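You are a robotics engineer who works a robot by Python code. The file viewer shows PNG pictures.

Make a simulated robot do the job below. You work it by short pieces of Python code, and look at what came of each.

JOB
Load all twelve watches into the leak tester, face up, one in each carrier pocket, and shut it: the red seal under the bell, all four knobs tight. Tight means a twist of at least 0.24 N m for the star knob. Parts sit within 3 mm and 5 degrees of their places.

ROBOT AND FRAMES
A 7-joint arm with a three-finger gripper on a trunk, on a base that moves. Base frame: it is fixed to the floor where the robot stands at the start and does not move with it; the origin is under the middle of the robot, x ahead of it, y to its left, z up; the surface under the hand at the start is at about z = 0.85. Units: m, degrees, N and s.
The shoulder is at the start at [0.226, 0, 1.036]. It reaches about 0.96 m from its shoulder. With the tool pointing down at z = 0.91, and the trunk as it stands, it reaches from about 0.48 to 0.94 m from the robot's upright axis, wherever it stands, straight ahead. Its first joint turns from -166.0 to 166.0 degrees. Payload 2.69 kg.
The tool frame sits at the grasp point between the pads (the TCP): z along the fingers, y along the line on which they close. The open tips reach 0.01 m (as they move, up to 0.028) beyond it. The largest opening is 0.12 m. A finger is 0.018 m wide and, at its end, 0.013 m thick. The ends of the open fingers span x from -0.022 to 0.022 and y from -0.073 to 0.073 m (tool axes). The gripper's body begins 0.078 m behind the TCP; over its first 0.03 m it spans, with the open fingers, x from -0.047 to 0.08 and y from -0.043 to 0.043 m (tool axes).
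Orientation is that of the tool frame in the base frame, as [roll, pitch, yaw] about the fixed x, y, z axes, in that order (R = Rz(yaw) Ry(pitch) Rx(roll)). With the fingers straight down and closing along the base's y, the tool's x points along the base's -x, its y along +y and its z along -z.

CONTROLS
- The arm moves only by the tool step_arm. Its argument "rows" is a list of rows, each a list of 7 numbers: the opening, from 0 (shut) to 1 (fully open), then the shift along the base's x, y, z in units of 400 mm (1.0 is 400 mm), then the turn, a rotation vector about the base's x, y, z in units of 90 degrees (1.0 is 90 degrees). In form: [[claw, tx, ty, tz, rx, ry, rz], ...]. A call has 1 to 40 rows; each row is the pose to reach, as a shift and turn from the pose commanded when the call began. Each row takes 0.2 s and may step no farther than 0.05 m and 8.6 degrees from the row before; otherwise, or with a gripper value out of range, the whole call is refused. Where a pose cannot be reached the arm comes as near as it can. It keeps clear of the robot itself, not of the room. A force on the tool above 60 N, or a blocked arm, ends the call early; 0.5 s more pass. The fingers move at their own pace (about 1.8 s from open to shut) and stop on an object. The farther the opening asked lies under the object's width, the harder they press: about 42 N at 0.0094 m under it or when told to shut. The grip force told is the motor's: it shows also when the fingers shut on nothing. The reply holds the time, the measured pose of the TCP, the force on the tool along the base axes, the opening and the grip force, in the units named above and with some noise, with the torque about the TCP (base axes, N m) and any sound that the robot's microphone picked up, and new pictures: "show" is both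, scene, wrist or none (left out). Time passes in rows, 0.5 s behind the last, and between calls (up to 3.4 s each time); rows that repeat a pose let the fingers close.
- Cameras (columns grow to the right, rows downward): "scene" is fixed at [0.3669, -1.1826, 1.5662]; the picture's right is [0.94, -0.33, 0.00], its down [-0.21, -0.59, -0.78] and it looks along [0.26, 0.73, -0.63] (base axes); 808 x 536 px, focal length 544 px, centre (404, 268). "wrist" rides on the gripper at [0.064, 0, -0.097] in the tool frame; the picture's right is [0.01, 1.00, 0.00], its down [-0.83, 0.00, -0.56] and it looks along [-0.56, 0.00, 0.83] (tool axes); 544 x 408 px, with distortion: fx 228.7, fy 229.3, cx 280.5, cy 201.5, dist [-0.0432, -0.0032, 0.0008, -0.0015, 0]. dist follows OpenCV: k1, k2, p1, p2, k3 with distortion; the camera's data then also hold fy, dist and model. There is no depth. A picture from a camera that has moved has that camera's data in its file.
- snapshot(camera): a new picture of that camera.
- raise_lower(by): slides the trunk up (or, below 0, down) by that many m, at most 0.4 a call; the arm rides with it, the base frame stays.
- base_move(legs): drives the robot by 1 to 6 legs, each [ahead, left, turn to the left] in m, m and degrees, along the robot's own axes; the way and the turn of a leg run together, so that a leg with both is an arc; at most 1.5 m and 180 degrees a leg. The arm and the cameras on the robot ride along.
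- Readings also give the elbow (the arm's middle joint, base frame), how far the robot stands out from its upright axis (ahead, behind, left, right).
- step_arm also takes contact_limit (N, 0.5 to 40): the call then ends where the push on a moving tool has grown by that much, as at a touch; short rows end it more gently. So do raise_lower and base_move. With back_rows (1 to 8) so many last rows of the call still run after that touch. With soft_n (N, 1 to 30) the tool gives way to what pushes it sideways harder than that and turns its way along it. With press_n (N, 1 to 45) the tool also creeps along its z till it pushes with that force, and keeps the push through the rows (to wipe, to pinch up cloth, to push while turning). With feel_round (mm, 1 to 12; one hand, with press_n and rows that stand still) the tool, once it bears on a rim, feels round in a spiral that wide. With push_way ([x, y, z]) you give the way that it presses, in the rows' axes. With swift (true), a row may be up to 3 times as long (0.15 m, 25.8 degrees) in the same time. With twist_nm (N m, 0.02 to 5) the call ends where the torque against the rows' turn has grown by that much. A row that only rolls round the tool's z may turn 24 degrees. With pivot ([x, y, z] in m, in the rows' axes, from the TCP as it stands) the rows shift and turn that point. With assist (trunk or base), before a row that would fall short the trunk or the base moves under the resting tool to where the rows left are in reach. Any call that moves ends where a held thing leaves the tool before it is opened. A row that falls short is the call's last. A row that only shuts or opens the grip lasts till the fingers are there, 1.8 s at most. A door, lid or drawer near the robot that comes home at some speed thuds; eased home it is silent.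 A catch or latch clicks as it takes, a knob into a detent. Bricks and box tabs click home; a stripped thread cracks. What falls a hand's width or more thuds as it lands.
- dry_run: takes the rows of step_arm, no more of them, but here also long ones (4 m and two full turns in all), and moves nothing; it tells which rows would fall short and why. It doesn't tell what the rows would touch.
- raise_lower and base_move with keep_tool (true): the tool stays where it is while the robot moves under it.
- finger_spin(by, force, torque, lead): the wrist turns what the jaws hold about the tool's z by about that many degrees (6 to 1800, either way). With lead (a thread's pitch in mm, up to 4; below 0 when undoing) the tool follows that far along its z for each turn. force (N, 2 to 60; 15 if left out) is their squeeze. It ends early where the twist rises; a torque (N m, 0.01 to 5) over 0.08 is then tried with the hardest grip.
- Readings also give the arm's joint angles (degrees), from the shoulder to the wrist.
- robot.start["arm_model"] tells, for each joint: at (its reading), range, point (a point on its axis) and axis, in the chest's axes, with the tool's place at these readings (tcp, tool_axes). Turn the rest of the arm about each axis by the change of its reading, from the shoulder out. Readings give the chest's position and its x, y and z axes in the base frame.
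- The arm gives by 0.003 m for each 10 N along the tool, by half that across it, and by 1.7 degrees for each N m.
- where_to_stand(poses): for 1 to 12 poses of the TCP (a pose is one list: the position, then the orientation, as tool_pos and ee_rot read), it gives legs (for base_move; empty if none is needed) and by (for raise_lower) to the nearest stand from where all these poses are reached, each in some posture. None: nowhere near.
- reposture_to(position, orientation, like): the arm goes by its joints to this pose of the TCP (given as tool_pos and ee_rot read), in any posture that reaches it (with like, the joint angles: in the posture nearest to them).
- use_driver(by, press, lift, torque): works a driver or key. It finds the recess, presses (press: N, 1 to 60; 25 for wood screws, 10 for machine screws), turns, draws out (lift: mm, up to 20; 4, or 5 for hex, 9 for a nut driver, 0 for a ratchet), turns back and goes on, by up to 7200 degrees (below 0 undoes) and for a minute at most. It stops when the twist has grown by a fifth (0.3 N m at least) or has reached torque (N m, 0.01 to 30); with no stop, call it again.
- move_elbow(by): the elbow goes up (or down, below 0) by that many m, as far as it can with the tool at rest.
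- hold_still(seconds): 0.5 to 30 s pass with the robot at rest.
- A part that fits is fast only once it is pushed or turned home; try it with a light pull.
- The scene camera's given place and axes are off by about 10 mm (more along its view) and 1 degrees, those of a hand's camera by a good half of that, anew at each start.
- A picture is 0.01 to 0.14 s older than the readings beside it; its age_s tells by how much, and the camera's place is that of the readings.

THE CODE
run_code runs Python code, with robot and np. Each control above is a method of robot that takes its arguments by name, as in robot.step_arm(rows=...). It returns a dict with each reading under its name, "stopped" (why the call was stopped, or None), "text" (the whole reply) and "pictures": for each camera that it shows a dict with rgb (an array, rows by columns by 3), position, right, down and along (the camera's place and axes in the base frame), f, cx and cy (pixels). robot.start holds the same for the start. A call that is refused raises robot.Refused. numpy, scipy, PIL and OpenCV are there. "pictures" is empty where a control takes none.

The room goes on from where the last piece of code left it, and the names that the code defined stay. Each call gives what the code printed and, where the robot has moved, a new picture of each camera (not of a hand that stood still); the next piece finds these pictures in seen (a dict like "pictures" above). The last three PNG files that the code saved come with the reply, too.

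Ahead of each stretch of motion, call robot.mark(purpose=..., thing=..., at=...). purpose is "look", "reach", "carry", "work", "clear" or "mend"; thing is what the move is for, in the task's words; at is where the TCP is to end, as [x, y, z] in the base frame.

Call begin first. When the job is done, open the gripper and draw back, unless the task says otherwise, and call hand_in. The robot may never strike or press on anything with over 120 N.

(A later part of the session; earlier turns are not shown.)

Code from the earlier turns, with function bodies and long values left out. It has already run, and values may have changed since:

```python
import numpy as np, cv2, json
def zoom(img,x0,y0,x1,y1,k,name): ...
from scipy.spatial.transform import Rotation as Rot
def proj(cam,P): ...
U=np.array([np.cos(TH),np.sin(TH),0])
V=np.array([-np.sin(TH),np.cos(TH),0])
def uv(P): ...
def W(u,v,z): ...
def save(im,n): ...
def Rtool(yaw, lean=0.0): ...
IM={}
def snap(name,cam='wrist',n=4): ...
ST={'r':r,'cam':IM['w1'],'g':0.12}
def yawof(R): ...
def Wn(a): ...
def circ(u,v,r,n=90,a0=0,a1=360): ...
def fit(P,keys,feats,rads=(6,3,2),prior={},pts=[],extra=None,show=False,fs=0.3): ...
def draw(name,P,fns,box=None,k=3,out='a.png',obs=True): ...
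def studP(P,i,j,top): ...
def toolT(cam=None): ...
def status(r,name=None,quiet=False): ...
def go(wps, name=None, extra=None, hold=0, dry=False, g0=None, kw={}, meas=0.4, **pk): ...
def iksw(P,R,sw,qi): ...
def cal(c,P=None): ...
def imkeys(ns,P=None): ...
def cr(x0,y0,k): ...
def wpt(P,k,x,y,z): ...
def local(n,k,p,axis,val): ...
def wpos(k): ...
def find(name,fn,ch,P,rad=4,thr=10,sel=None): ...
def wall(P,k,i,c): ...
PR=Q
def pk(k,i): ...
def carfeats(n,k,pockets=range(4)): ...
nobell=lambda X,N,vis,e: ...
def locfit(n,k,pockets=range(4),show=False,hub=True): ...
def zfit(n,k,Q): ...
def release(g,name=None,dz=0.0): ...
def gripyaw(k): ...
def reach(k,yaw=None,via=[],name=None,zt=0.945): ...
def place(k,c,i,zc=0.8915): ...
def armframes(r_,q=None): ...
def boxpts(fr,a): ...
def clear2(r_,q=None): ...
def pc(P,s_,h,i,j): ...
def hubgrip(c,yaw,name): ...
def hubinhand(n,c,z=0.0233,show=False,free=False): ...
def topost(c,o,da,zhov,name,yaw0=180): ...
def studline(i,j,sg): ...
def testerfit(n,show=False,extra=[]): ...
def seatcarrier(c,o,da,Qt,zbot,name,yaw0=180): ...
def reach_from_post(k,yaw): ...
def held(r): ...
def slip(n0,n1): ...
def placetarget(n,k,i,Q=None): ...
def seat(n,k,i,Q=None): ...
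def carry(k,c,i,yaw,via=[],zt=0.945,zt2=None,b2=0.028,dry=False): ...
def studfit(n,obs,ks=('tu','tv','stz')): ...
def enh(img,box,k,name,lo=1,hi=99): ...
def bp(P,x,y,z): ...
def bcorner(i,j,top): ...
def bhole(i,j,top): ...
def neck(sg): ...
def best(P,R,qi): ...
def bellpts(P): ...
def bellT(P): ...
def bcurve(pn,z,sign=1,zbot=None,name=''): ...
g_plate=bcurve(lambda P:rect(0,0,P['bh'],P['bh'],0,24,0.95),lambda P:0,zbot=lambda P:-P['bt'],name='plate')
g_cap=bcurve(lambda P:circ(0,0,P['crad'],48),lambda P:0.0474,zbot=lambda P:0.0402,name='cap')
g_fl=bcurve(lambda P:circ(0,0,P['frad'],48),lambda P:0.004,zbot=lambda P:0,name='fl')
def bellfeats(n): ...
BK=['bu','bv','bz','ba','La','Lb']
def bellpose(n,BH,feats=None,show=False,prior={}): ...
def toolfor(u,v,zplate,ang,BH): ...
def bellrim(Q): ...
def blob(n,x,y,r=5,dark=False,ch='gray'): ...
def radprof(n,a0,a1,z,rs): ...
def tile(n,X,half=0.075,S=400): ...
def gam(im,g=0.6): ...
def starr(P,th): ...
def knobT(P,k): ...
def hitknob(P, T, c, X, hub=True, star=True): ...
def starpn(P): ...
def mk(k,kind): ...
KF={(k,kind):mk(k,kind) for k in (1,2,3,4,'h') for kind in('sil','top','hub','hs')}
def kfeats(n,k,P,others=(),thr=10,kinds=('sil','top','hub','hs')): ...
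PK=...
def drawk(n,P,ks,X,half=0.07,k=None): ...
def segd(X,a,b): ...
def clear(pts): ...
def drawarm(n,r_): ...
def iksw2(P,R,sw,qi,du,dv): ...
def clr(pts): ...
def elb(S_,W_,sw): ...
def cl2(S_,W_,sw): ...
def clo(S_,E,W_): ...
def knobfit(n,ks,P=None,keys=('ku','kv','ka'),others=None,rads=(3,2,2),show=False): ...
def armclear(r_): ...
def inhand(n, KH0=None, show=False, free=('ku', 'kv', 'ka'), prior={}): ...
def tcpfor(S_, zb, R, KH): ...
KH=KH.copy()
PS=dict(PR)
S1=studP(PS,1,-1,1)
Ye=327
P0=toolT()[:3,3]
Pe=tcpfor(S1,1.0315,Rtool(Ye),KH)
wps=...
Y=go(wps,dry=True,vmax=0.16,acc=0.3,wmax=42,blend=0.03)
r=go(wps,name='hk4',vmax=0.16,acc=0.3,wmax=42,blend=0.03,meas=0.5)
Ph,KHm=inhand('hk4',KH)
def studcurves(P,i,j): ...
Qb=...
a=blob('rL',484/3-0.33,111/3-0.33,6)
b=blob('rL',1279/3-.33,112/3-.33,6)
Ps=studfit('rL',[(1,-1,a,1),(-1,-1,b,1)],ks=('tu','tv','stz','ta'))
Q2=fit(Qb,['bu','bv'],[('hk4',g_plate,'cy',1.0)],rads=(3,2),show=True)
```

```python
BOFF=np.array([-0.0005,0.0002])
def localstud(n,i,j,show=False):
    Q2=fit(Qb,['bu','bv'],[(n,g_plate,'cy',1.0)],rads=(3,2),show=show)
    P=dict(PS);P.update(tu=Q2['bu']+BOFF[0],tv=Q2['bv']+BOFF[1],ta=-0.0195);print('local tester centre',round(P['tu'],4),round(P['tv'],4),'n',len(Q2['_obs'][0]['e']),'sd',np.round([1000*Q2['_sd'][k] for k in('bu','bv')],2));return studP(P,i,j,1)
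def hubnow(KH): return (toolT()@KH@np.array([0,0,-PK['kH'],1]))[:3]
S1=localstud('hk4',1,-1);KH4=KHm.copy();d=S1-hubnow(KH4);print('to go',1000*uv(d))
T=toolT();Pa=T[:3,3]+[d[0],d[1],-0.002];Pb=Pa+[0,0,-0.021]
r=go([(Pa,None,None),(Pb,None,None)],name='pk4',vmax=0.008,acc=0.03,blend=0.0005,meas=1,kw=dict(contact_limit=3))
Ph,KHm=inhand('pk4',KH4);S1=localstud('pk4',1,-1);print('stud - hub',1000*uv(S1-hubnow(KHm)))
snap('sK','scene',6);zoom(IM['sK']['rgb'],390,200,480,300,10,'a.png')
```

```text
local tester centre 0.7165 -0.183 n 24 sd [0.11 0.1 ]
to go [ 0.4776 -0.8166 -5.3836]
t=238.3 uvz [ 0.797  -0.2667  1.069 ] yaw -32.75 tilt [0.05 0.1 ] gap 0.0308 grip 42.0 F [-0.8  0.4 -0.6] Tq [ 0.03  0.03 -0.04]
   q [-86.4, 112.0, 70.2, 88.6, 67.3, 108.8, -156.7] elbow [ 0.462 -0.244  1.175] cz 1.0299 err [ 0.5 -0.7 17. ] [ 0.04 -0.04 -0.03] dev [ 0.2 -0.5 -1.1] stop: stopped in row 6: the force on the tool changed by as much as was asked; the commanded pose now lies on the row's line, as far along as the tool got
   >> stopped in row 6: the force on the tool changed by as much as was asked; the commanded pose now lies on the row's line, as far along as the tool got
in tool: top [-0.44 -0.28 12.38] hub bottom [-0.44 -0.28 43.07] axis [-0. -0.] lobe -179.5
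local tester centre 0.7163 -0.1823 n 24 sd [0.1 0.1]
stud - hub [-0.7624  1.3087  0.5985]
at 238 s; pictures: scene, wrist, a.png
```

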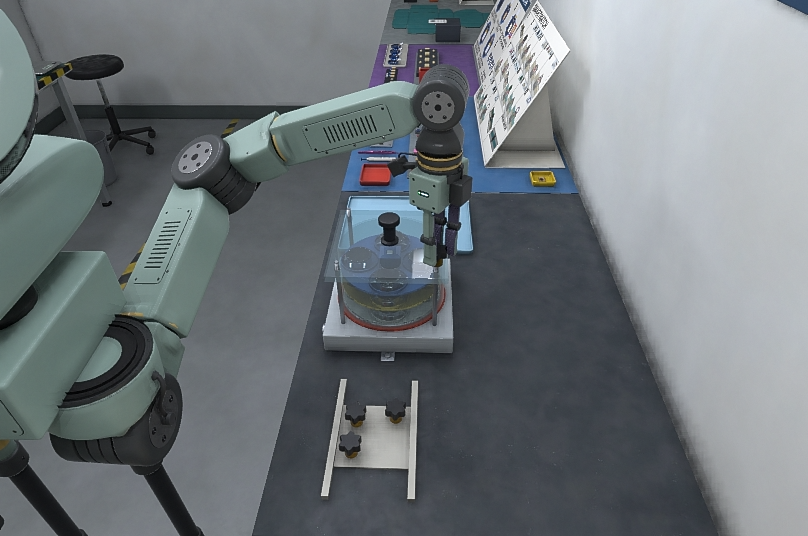

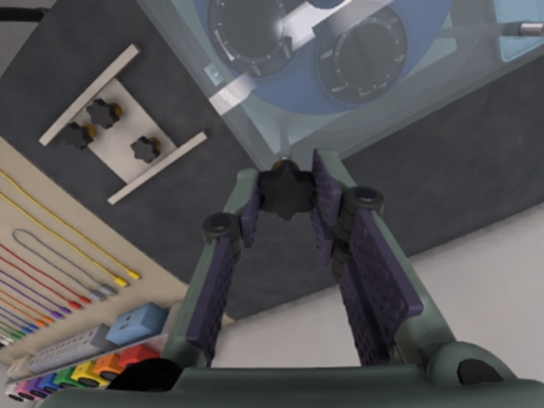

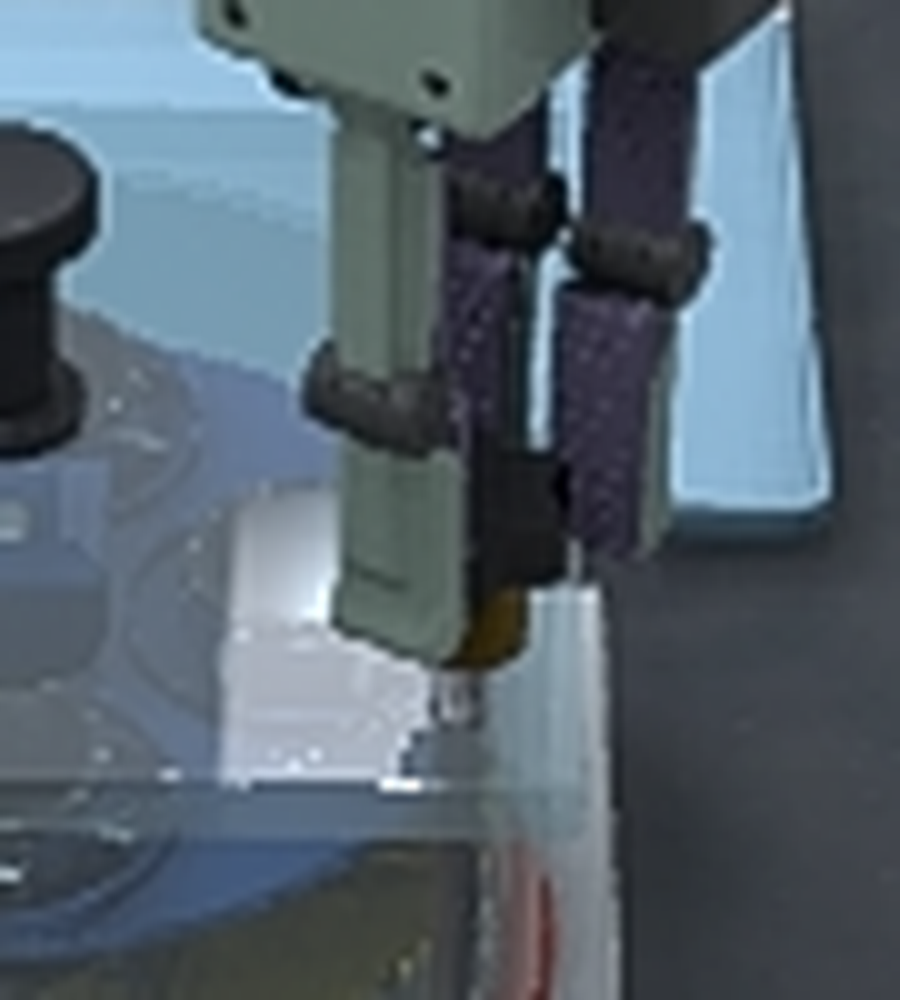

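```python
d=W(-0.0006,0.0011,0)
rows=[[0.018/0.12]+[float(x) for x in f*d/0.4]+[0,0,0] for f in (0.5,1,1,1,1)]
r=robot.step_arm(rows=rows,press_n=4);status(r,'pk4b');ST['C']=toolT().copy()
Ph,KHm=inhand('pk4b',KH4);S1=localstud('pk4b',1,-1);print('stud - hub',1000*uv(S1-hubnow(KHm)))
snap('sK','scene',6);zoom(IM['sK']['rgb'],390,200,480,300,10,'a.png')
```

```text
t=239.6 uvz [ 0.797  -0.2656  1.0641] yaw -32.79 tilt [0.04 0.09] gap 0.0308 grip 41.9 F [ 0.2  0.1 -0.8] Tq [-0.04 -0.01  0.02]
   q [-86.6, 111.6, 70.5, 89.1, 67.6, 108.4, -156.7] elbow [ 0.459 -0.24   1.172] cz 1.0299 err [-0.1  1.  -4.8] [-0.01  0.01 -0.04] dev [ 0.1 -0.4  0.1] stop: None
   >> mean force: [0.35, -0.11, -0.67]
in tool: top [-0.45 -0.27 12.38] hub bottom [-0.45 -0.27 43.07] axis [-0. -0.] lobe -179.5
local tester centre 0.7166 -0.1821 n 23 sd [0.1  0.09]
stud - hub [-0.3864  0.4788  5.4433]
at 240 s; pictures: scene, wrist, a.png
```

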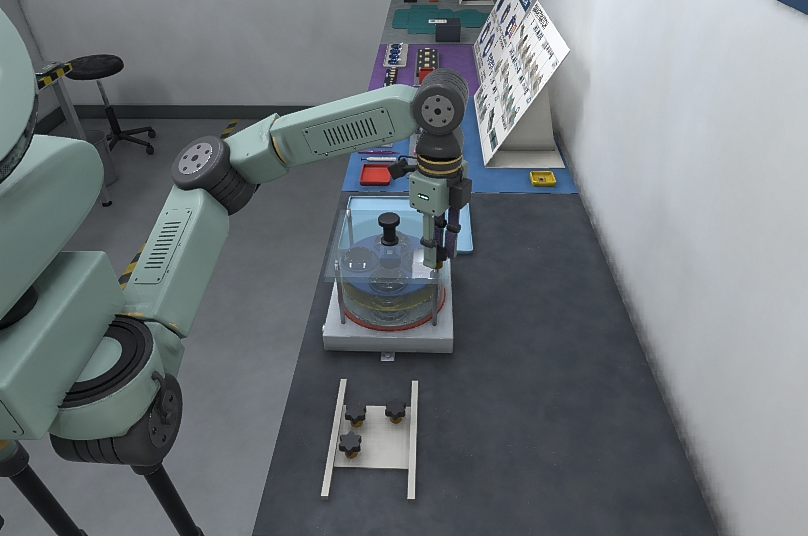

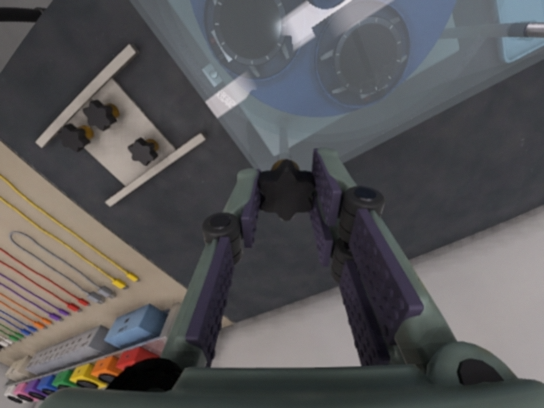

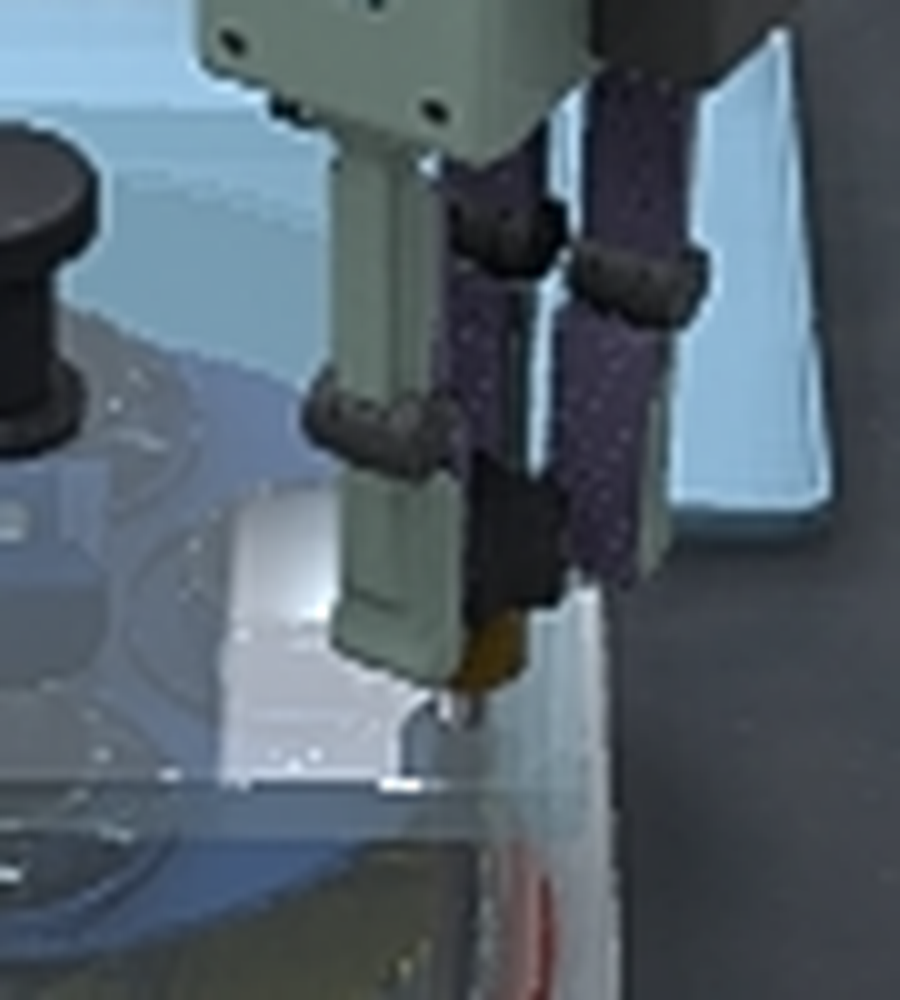

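```python
T=toolT()
r=go([(T[:3,3]+[0,0,-0.013],None,None)],name='pk4c',vmax=0.008,acc=0.03,meas=1,kw=dict(contact_limit=3))
Ph,KHm=inhand('pk4c',KH4);S1=localstud('pk4c',1,-1);print('stud - hub',1000*uv(S1-hubnow(KHm)))
snap('sK','scene',6);zoom(IM['sK']['rgb'],390,200,480,300,10,'a.png')
```

```text
t=241.3 uvz [ 0.7967 -0.2657  1.0584] yaw -32.81 tilt [0.1  0.09] gap 0.0308 grip 42.3 F [0.1 0.  0.5] Tq [ 0.03 -0.01  0.  ]
   q [-86.9, 111.2, 70.8, 89.9, 67.8, 107.8, -156.9] elbow [ 0.458 -0.241  1.172] cz 1.0299 err [-0.3 -0.1  7.3] [ 0.01 -0.06 -0.02] dev [0.3 0.5 0.3] stop: stopped in row 6: the force on the tool changed by as much as was asked; the commanded pose now lies on the row's line, as far along as the tool got
   >> stopped in row 6: the force on the tool changed by as much as was asked; the commanded pose now lies on the row's line, as far along as the tool got
in tool: top [-0.46 -0.27 12.38] hub bottom [-0.46 -0.27 43.07] axis [-0.  0.] lobe -179.4
local tester centre 0.7164 -0.1827 n 23 sd [0.11 0.1 ]
stud - hub [-0.3329  0.0171 11.1594]
at 241 s; pictures: scene, wrist, a.png
```

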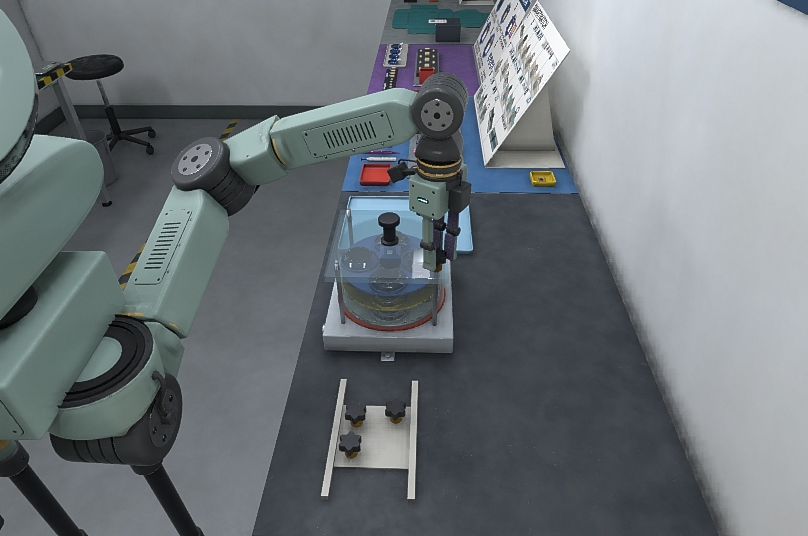

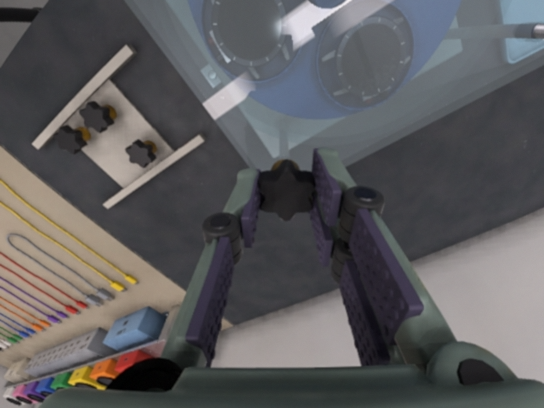

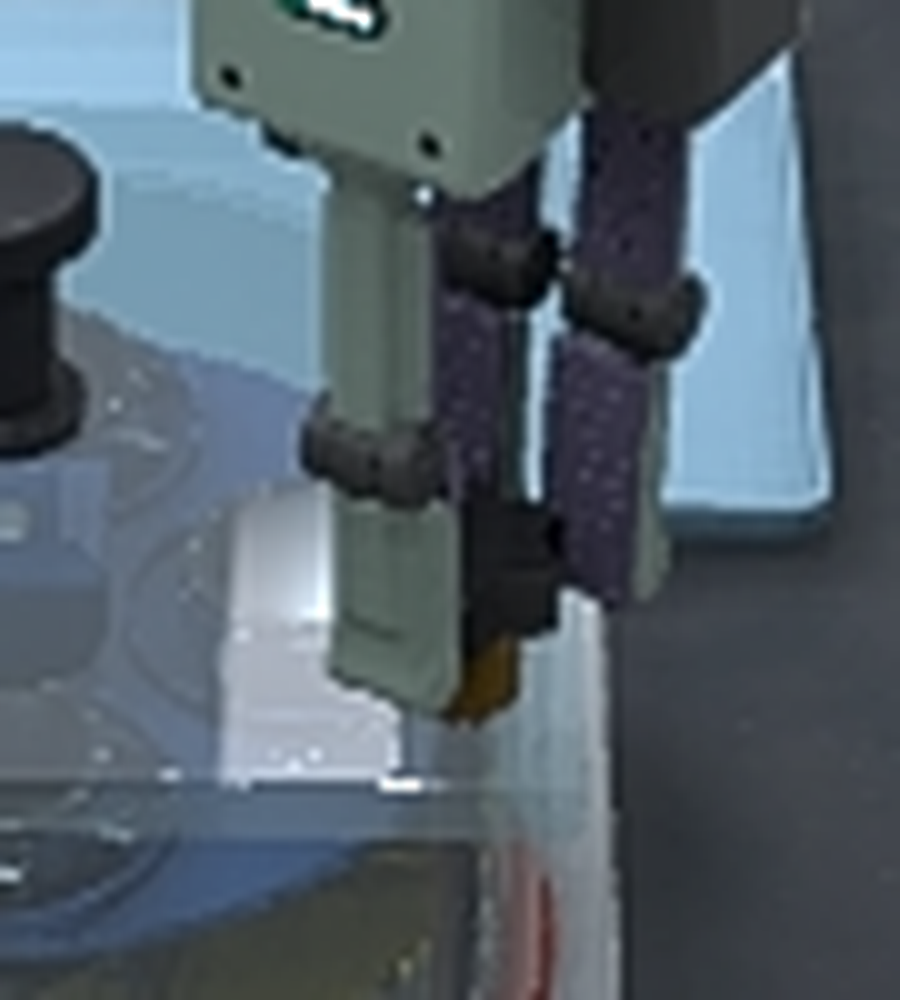

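```python
T=toolT();z0=T[2,3]
robot.mark(purpose='work',thing='star knob',at=[float(T[0,3]),float(T[1,3]),float(z0-0.005)])
def rollrows(g,ang,step=20.,dz=0.0):
    # ang>0: clockwise from above; eased at both ends
    n=int(np.ceil(abs(ang)/step))+2;w=np.ones(n);w[[0,-1]]=0.35;w[[1,-2]]=0.75;s=np.cumsum(w)/w.sum()
    return [[g/0.12,0,0,float(dz*f/0.4),0,0,float(-ang*f/90)] for f in s]
rows=[[0.018/0.12,0,0,0,0,0,0]]+rollrows(0.018,300)
r=robot.step_arm(rows=rows,press_n=4,twist_nm=0.15);status(r,'tk4');ST['C']=toolT().copy()
print('dz mm',1000*(toolT()[2,3]-z0),[l for l in r['text'].split('\n') if 'allow' in l])
Ph,KHm=inhand('tk4',KH4);S1=localstud('tk4',1,-1);print('stud - hub',1000*uv(S1-hubnow(KHm)))
snap('sK2','scene',6);zoom(IM['sK2']['rgb'],390,200,480,300,10,'a.png')
```

```text
t=245.3 uvz [ 0.7963 -0.2661  1.0573] yaw 27.28 tilt [-0.07  0.24] gap 0.0308 grip 41.9 F [ 1.5 -0.2  2.9] Tq [-0.02  0.02  0.06]
   q [-83.2, 102.9, 63.0, 90.1, 75.8, 116.4, 139.9] elbow [ 0.481 -0.228  1.126] cz 1.0299 err [-0.4 -0.4 -1.2] [ 0.12 -0.02 60.09] dev [-0.1 -0.1  0.1] stop: None
dz mm -1.1611865395995125 ["joints allow a turn about the tool's z of: [30.0, -100.0]"]
in tool: top [-0.39 -0.1  12.38] hub bottom [-0.39 -0.1  43.07] axis [-0.  0.] lobe -179.5
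local tester centre 0.7165 -0.182 n 12 sd [0.29 0.11]
stud - hub [ 0.105   0.4424 12.3208]
at 245 s; pictures: scene, wrist, a.png
```

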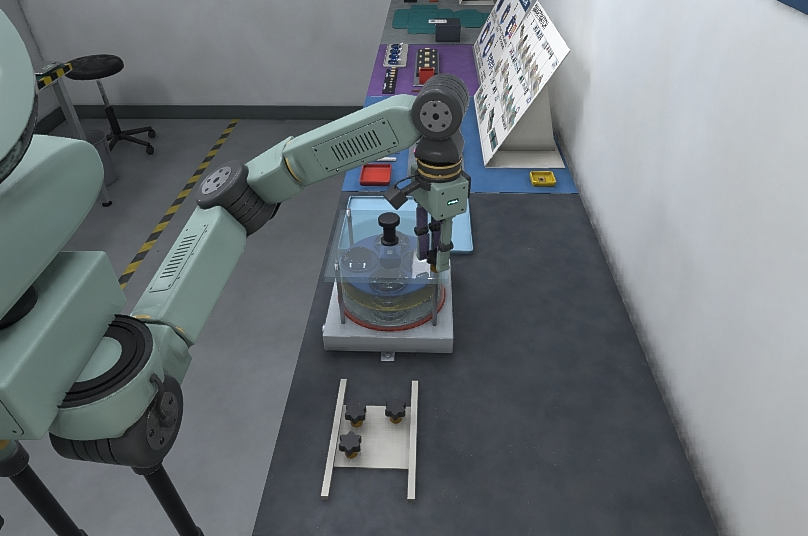

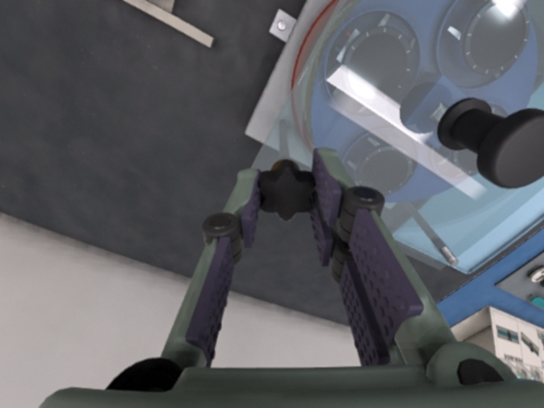

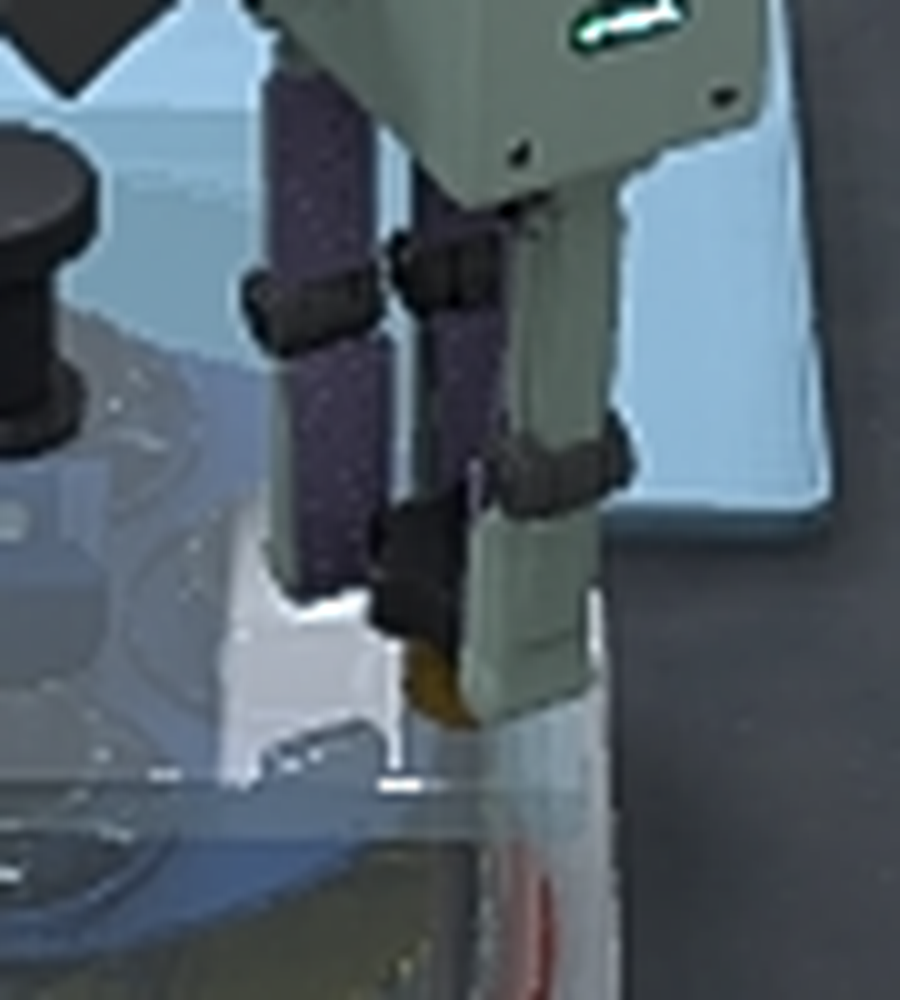

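```python
z0=toolT()[2,3];t0=ST['r']['clock']
r=robot.finger_spin(by=1800,force=15,torque=0.36,lead=1.25);status(r,'fk4');ST['C']=toolT().copy();ST['g']=r['finger_gap']
print(r['text']);print('dz mm',1000*(toolT()[2,3]-z0),'dt',r['clock']-t0);armclear(r)
snap('sK3','scene',6);zoom(IM['sK3']['rgb'],390,200,480,300,10,'a.png')
save(gam(cv2.resize(IM['fk4']['rgb'][120:260,210:360],None,fx=7,fy=7,interpolation=cv2.INTER_CUBIC),0.7),'b.png')
```

```text
t=303.8 uvz [ 0.7973 -0.2662  1.0526] yaw 16.82 tilt [0.35 0.14] gap 0.0464 grip 0.0 F [0.5 1.  0.1] Tq [0.02 0.02 0.  ]
   q [-83.9, 103.3, 64.0, 90.7, 75.2, 114.8, 150.5] elbow [ 0.474 -0.227  1.129] cz 1.0296 err [ 1.  -0.1 -4.6] [ -0.08  -0.39 -10.46] dev [ 0.1 -0.1  0.4] stop: None
   >> mean force: [-0.1, -0.26, 0.04]
   >> fingers rolled: 430.0
   >> strokes: 7
clock: 303.8
tool_pos: [0.6495, -0.5345, 1.0533]
ee_rot: [180.0, 0.4, 175.8]
force: [0.8, 0.8, 0.1]
mean force: [-0.1, -0.26, 0.04]
torque: [0.03, 0.01, 0.0]
finger_gap: 0.0464
grasp_force: 0.0
joint angles: [-83.9, 103.3, 64.0, 90.7, 75.2, 114.8, 150.5]
elbow: [0.3614, -0.382, 1.1288]
trunk travel left (down, up): [-0.607, 0.006]
robot x, y, heading: [-0.0351, -0.5981, -20.4]
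stands out: [0.666, 0.306, 0.404, 0.306]
chest position: [0.0835, -0.6438, 1.0296]
chest axes: [[0.9363, -0.3511, 0.0], [0.3511, 0.9363, 0.0], [0.0, 0.0, 1.0]]
fingers rolled: 430.0
strokes: 7
dz mm -4.60713088073228 dt 58.5
swivel 98.8 clear upper/fore [0.183 0.163]
at 304 s; pictures: scene, wrist, a.png, b.png
```

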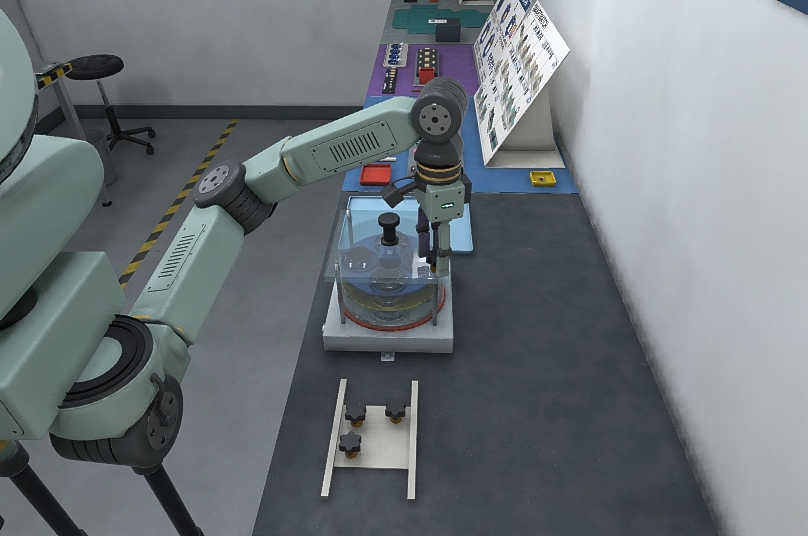

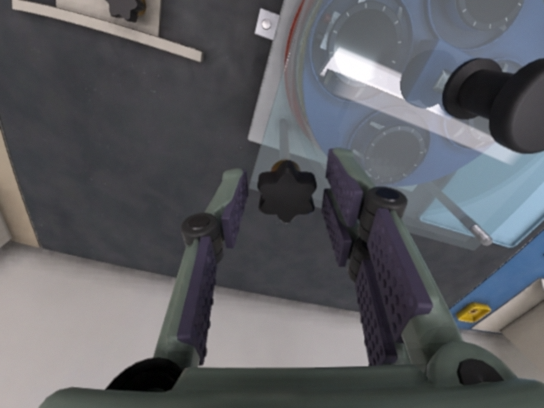

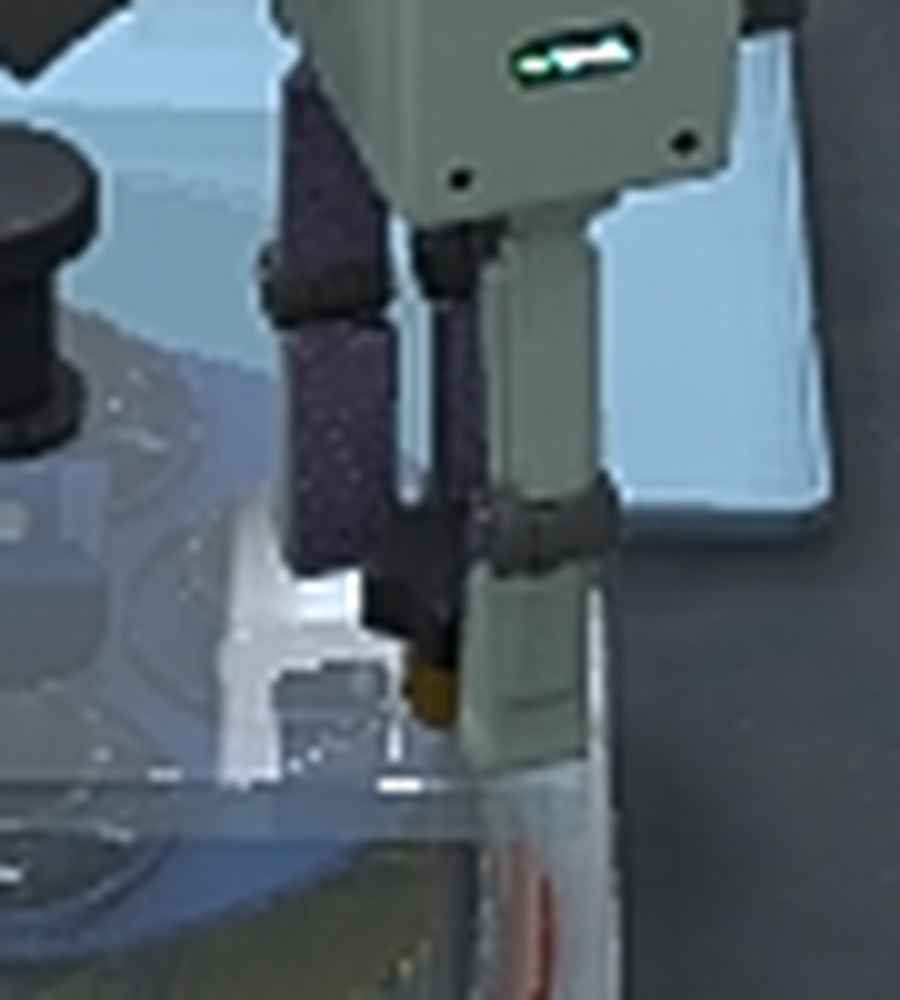

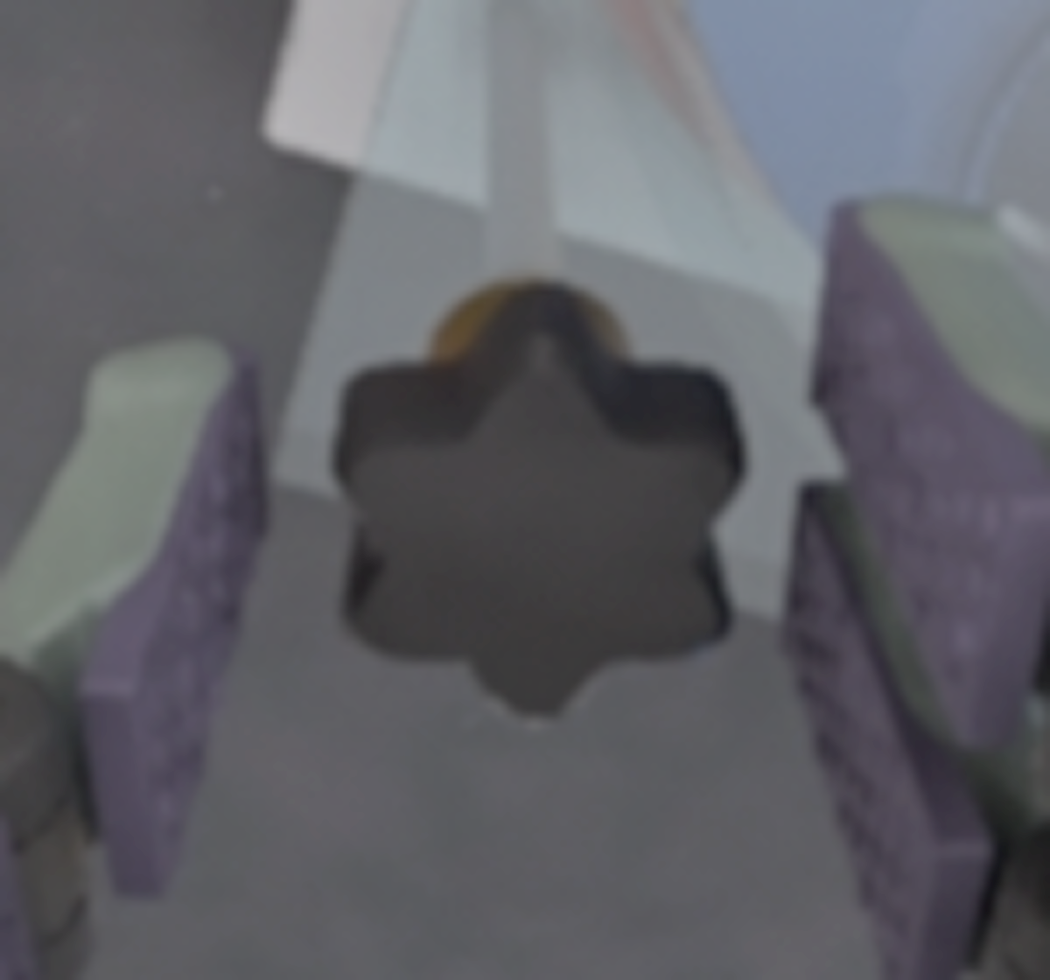

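```python
def knobonstud(n,i,j,ka0=None,z0=1.043,show=False):
    # knob upright on the stud's axis: fit its height and angle (and a small sideways slack)
    S_=uv(localstud(n,i,j));P={a:b for a,b in PK.items() if not a.startswith(n+'_')};best=None
    ya=np.radians(yawof(IM[n]['T'][:3,:3]))
    for ka in ([ya+x for x in np.radians([0,-20,20])] if ka0 is None else [ka0]):
        Q=dict(P);Q.update(kuh=S_[0],kvh=S_[1],kzh=z0,kxh=0,kyh=0,kah=ka)
        for rad in (4,3,2,2):
            Q=fit(Q,['kuh','kvh','kzh','kah'],kfeats(n,'h',Q,thr=5),rads=(rad,),prior={'kuh':(S_[0],0.0002),'kvh':(S_[1],0.0002)})
        sc=sum(len(o['e']) for o in Q['_obs'])
        if best is None or sc>best[0]: best=(sc,Q)
    Q=best[1];KH=np.linalg.inv(IM[n]['T'])@knobT(Q,'h')
    print('knob top z %.4f, hub over plate %.1f mm'%(Q['kzh'],1000*(Q['kzh']-Q['kH']-Qb['bz'])),'off stud',np.round([1000*(Q['kuh']-S_[0]),1000*(Q['kvh']-S_[1])],1),'in tool',np.round(1000*KH[:3,3],1),'lobe vs tool %.1f'%((np.degrees(Q['kah']-ya)+30)%60-30),'n',best[0])
    return Q,KH
Qk,KHn=knobonstud('fk4',1,-1)
save(drawk('fk4',Qk,('h',),W(0.797,-0.266,1.04),half=0.04),'a.png')
for n in('pk4c','tk4'): knobonstud(n,1,-1)
ims=[cv2.resize(IM[n]['rgb'][245:285,420:460],None,fx=14,fy=14,interpolation=cv2.INTER_CUBIC) for n in ('sK','sK2','sK3')]
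save(gam(np.hstack(ims),0.7),'b.png')
```

```text
local tester centre 0.7163 -0.183 n 20 sd [0.18 0.1 ]
knob top z 1.0429, hub over plate 1.2 mm off stud [0.8 0.2] in tool [ 0.1 -0.1  9.8] lobe vs tool -0.3 n 73
local tester centre 0.7164 -0.1827 n 23 sd [0.11 0.1 ]
knob top z 1.0454, hub over plate 3.7 mm off stud [ 0.6 -0.2] in tool [-0.8 -0.2 13. ] lobe vs tool -0.6 n 56
local tester centre 0.7165 -0.182 n 12 sd [0.29 0.11]
knob top z 1.0434, hub over plate 1.7 mm off stud [ 0.6 -0.1] in tool [-1.2 -0.  13.8] lobe vs tool -0.6 n 56
at 304 s; pictures: a.png, b.png
```

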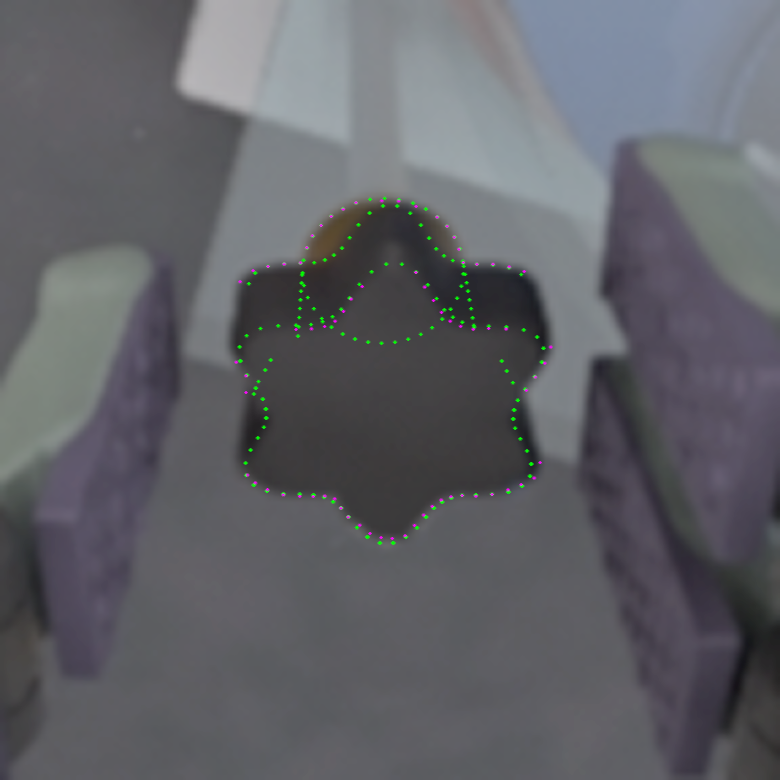

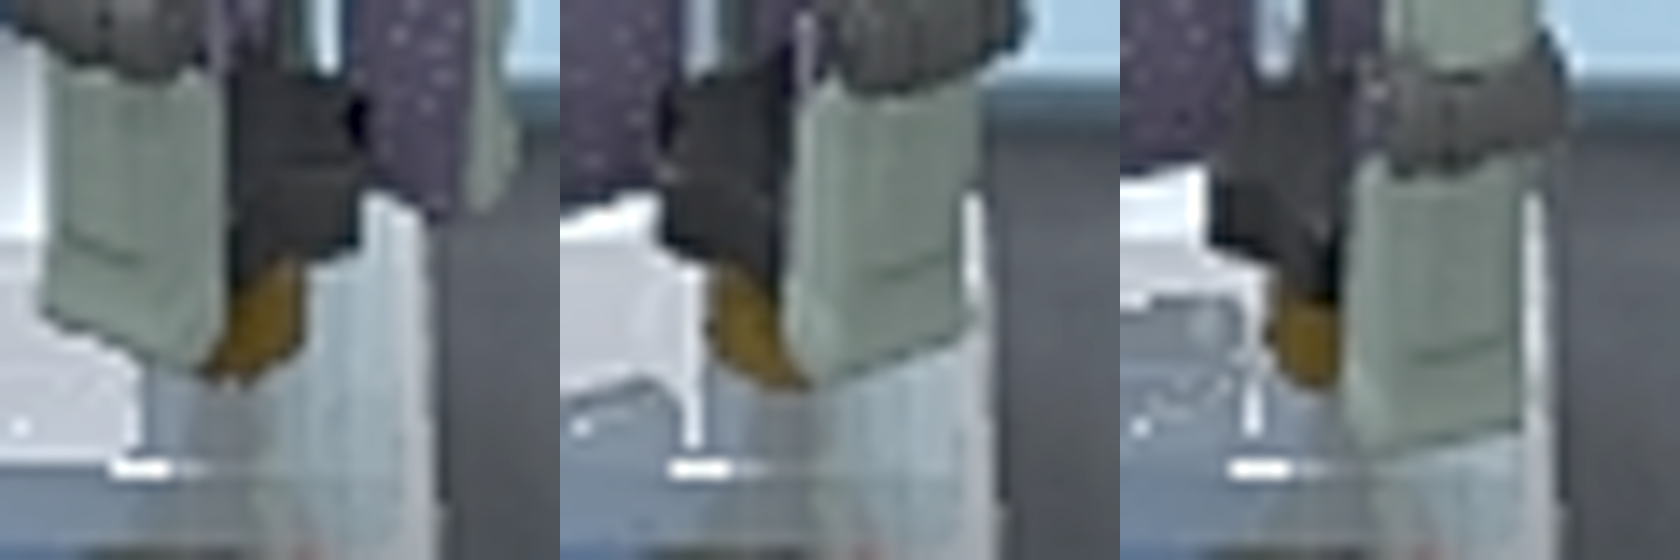

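```python
def back(ang,gclose,gopen=0.043,name=None,dz=0.0,shift=np.zeros(3),opened=False):
    rows=([] if opened else [[gopen/0.12,0,0,0,0,0,0]])+rollrows(gopen,-ang,23.,dz)
    rows+=[[gclose/0.12]+rows[-1][1:]]*1
    r=robot.step_arm(rows=rows);ST['g']=gclose;status(r,name);ST['C']=toolT().copy();return r
def fwd(ang,g,step,tw,name=None,lead=0.00125,**kw):
    z0=toolT()[2,3];y0=yawof(toolT()[:3,:3]);rows=rollrows(g,ang,step,-lead*ang/360)
    try: r=robot.step_arm(rows=rows,twist_nm=tw,**kw)
    except robot.Refused as e:
        print('refused:',e);r=robot.step_arm(rows=rollrows(g,ang,step,0),twist_nm=tw,**kw)
    ST['g']=g;status(r,name);ST['C']=toolT().copy();a=(y0-yawof(toolT()[:3,:3])+10)%360-10;print('   turned %.1f dz %.1f'%(a,1000*(toolT()[2,3]-z0)));return r,a
print(robot.dry_run(rows=rollrows(0.043,-300,23.))['text'])
r=back(300,0.0278,name='b4a',opened=True)
knobonstud('b4a',1,-1);armclear(r)
```

```text
every row is in reach
t=308.1 uvz [ 0.7964 -0.2654  1.0535] yaw -43.09 tilt [0.4  0.15] gap 0.0309 grip 10.8 F [-1.1 -0.2  0.2] Tq [ 0.01 -0.03  0.01]
   q [-87.8, 112.5, 72.4, 90.6, 66.6, 105.6, -146.1] elbow [ 0.453 -0.243  1.173] cz 1.0292 err [-0.9  0.8  0.9] [  0.4   0.1 -59.9] dev [ 1.3 -2.3 -0.6] stop: None
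local tester centre 0.7163 -0.182 n 22 sd [0.09 0.07]
knob top z 1.0432, hub over plate 1.5 mm off stud [ 0.3 -0.4] in tool [-0.5 -0.1 10.3] lobe vs tool -0.2 n 55
swivel 85.1 clear upper/fore [0.222 0.2  ]
at 308 s; pictures: scene, wrist
```

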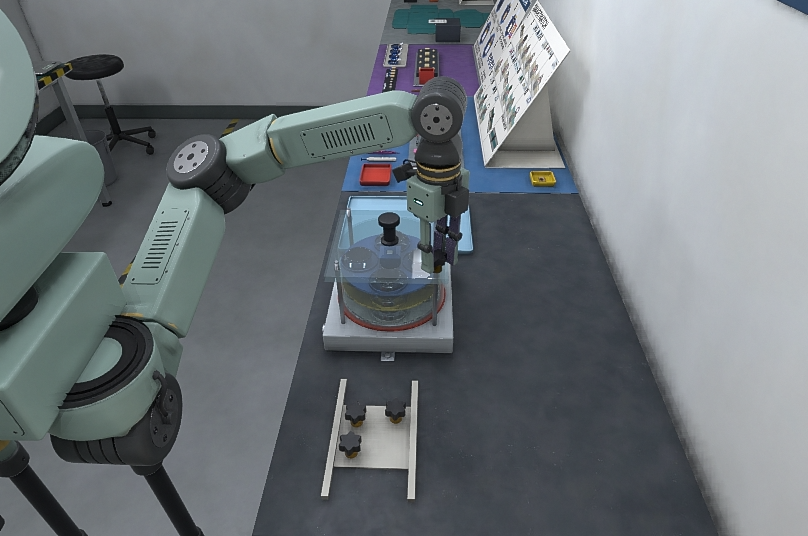

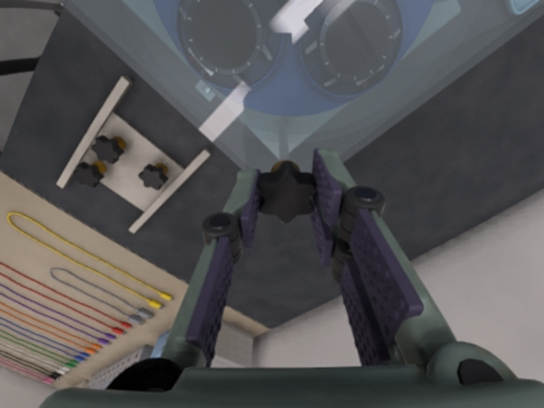

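```python
r,a=fwd(300,0.0265,12.,0.12,name='t4a')
knobonstud('t4a',1,-1);print(r['text'])
```

```text
t=313.9 uvz [ 0.7962 -0.2652  1.0521] yaw 16.69 tilt [0.1  0.35] gap 0.0309 grip 16.3 F [ 0.3 -0.8 -0.4] Tq [-0.02 -0.02  0.04]
   q [-86.7, 109.8, 70.1, 90.7, 69.2, 108.4, 152.9] elbow [ 0.459 -0.238  1.161] cz 1.0288 err [-0.2  0.2 -1.4] [-0.08  0.01 59.78] dev [ 0.8  0.1 -0.1] stop: None
   turned 300.2 dz -1.4
local tester centre 0.7158 -0.1818 n 20 sd [0.2  0.09]
knob top z 1.0415, hub over plate -0.2 mm off stud [0.7 0.2] in tool [-0.6 -0.1 10.6] lobe vs tool -0.1 n 54
clock: 313.9
tool_pos: [0.6485, -0.5325, 1.0526]
ee_rot: [179.7, 0.2, 175.7]
force: [0.0, -0.9, -0.4]
torque: [-0.03, -0.01, 0.04]
finger_gap: 0.0309
grasp_force: 16.3
joint angles: [-86.7, 109.8, 70.1, 90.7, 69.2, 108.4, 152.9]
elbow: [0.3436, -0.3869, 1.1607]
joints allow a turn about the tool's z of: [20.0, -20.0]
trunk travel left (down, up): [-0.607, 0.006]
robot x, y, heading: [-0.0351, -0.5981, -20.4]
stands out: [0.666, 0.306, 0.398, 0.306]
chest position: [0.0832, -0.6428, 1.0288]
chest axes: [[0.9363, -0.3512, -0.0001], [0.3512, 0.9363, 0.0], [0.0001, 0.0, 1.0]]
at 314 s; pictures: scene, wrist
```

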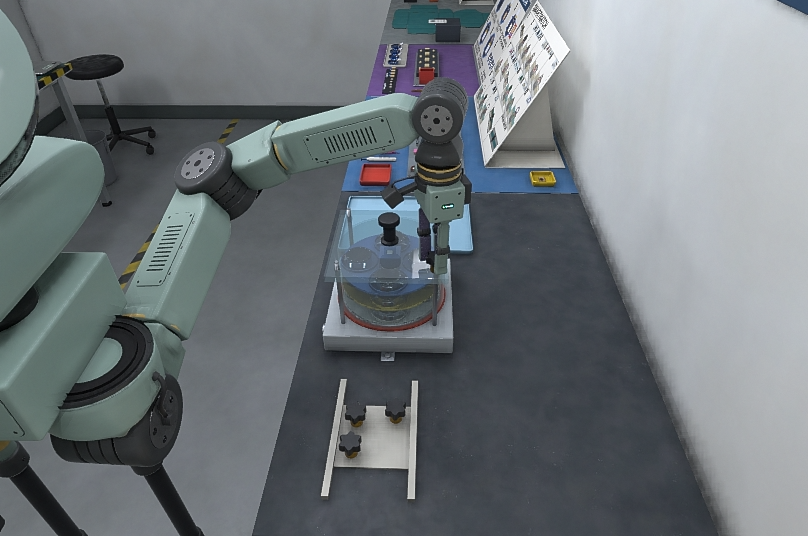

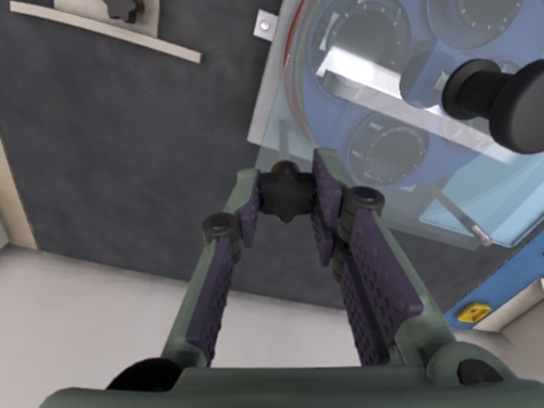

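```python
r=back(300,0.0255,name='b4b')
r,a=fwd(300,0.0255,9.,0.12,name='t4b')
knobonstud('t4b',1,-1);print(r['text'])
```

```text
t=318.6 uvz [ 0.7963 -0.2657  1.051 ] yaw -43.24 tilt [ 0.28 -0.29] gap 0.0309 grip 20.5 F [-1.2 -0.7  0.2] Tq [-0.03  0.02  0.03]
   q [-87.8, 112.0, 72.5, 90.7, 66.6, 105.6, -146.0] elbow [ 0.452 -0.241  1.178] cz 1.03 err [ 0.2 -0.6 -1.1] [ -0.38  -0.13 -59.93] dev [-0.2  0.1  0.4] stop: None
t=326.1 uvz [ 0.7969 -0.2661  1.0501] yaw 16.79 tilt [0.35 0.19] gap 0.0309 grip 20.0 F [-4.3 -1.1 -1. ] Tq [ 0.05 -0.05  0.01]
   q [-85.7, 106.6, 67.5, 91.1, 72.0, 110.9, 151.6] elbow [ 0.464 -0.232  1.147] cz 1.0295 err [ 0.5 -0.3 -0.9] [ 0.11 -0.01 60.03] dev [0.5 0.3 1. ] stop: None
   turned 300.0 dz -0.9
local tester centre 0.717 -0.1826 n 19 sd [0.21 0.12]
knob top z 1.0399, hub over plate -1.8 mm off stud [0.5 0.1] in tool [-0.8 -0.1 10.3] lobe vs tool 0.1 n 54
clock: 326.1
tool_pos: [0.649, -0.5342, 1.0523]
ee_rot: [-180.0, 0.4, 175.8]
force: [-4.4, 0.5, -1.0]
torque: [0.03, -0.07, 0.01]
finger_gap: 0.0309
grasp_force: 20.0
joint angles: [-85.7, 106.6, 67.5, 91.1, 72.0, 110.9, 151.6]
elbow: [0.3502, -0.3834, 1.1474]
joints allow a turn about the tool's z of: [20.0, -50.0]
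trunk travel left (down, up): [-0.607, 0.006]
robot x, y, heading: [-0.0351, -0.5981, -20.4]
stands out: [0.666, 0.306, 0.402, 0.306]
chest position: [0.0833, -0.6437, 1.0295]
chest axes: [[0.9363, -0.3511, 0.0001], [0.3511, 0.9363, -0.0001], [-0.0001, 0.0001, 1.0]]
at 326 s; pictures: scene, wrist
```

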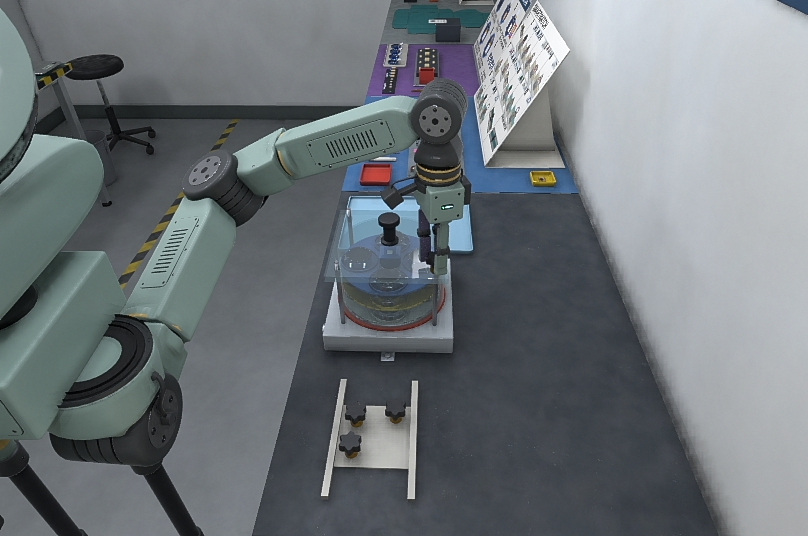

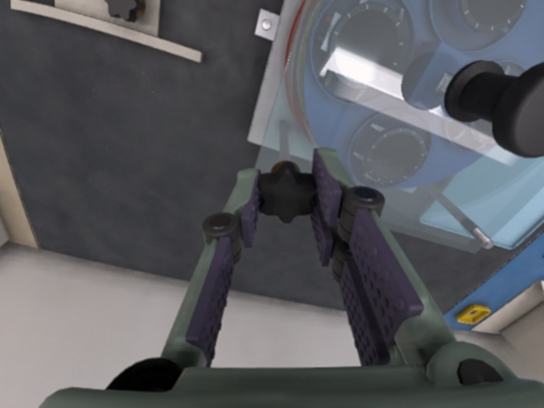

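```python
snap('sK4','scene',12)
ims=[cv2.resize(IM[n]['rgb'][245:285,420:450],None,fx=14,fy=14,interpolation=cv2.INTER_CUBIC) for n in ('sK','sK2','sK3','sK4')]
save(gam(np.hstack(ims),0.7),'b.png')
for n in ('sK','sK2','sK3','sK4'):
    I=IM[n]['rgb'].astype(float);print(n,np.round(I[268:277,434:436,2].mean(1)))
for n in ('tk4','fk4','t4a','t4b'):
    Q2=fit(Qb,['bu','bv','bz'],[(n,g_plate,'cy',1.0),(n,g_cap,'dark',8),(n,g_fl,'dark',8)],rads=(4,3,2))
    Tb_=np.linalg.inv(bellT(Q2))@IM[n]['T']
    Ph,KHx=inhand(n,np.linalg.inv(IM['fk4']['T'])@knobT(Qk,'h') if n!='tk4' else KH4,free=('ku','kv','kz','ka'))
    print(n,'TCP in bell',np.round(1000*Tb_[:3,3],2),'sd',np.round([1000*Q2['_sd'][k] for k in('bu','bv','bz')],2),'knob top in bell',np.round(1000*(Tb_@KHx)[:3,3],2))
cam=cal('sK4')
for z in (1.0103,1.0123,1.0143,1.0163): print(z,proj(cam,W(0.797,-0.266-0.0097,z)))
```

```text
sK [90. 70. 48. 28. 72. 98. 96. 96. 96.]
sK2 [20. 22. 22. 28. 46. 92. 94. 96. 96.]
sK3 [22. 19. 21. 26. 44. 80. 89. 92. 94.]
sK4 [106. 116. 115. 111. 105.  89.  94.  92.  94.]
in tool: top [-1.26 -0.1  13.94] hub bottom [-1.26 -0.1  44.62] axis [-0.  0.] lobe -179.5
tk4 TCP in bell [ 80.59 -81.5   46.21] sd [0.05 0.12 0.15] knob top in bell [ 81.73 -80.93  32.27]
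in tool: top [-0.05 -0.09 10.02] hub bottom [ 0.15 -0.11 40.7 ] axis [-0.38  0.04] lobe -179.7
fk4 TCP in bell [ 81.43 -81.16  41.91] sd [0.04 0.08 0.12] knob top in bell [ 81.56 -81.21  31.9 ]
in tool: top [-0.79 -0.17 10.86] hub bottom [-0.59 -0.19 41.55] axis [-0.38  0.04] lobe 179.9
t4a TCP in bell [ 81.07 -81.46  41.4 ] sd [0.04 0.09 0.12] knob top in bell [ 81.9  -81.31  30.54]
in tool: top [-0.98 -0.09 10.53] hub bottom [-0.78 -0.11 41.21] axis [-0.38  0.04] lobe 179.9
t4b TCP in bell [ 80.55 -81.55  39.56] sd [0.04 0.09 0.13] knob top in bell [ 81.57 -81.3   29.04]
1.0103 [[435.6747 274.1317]]
1.0123 [[435.7043 273.1775]]
1.0143 [[435.7341 272.2205]]
1.0163 [[435.7639 271.2609]]
at 326 s; pictures: b.png
```

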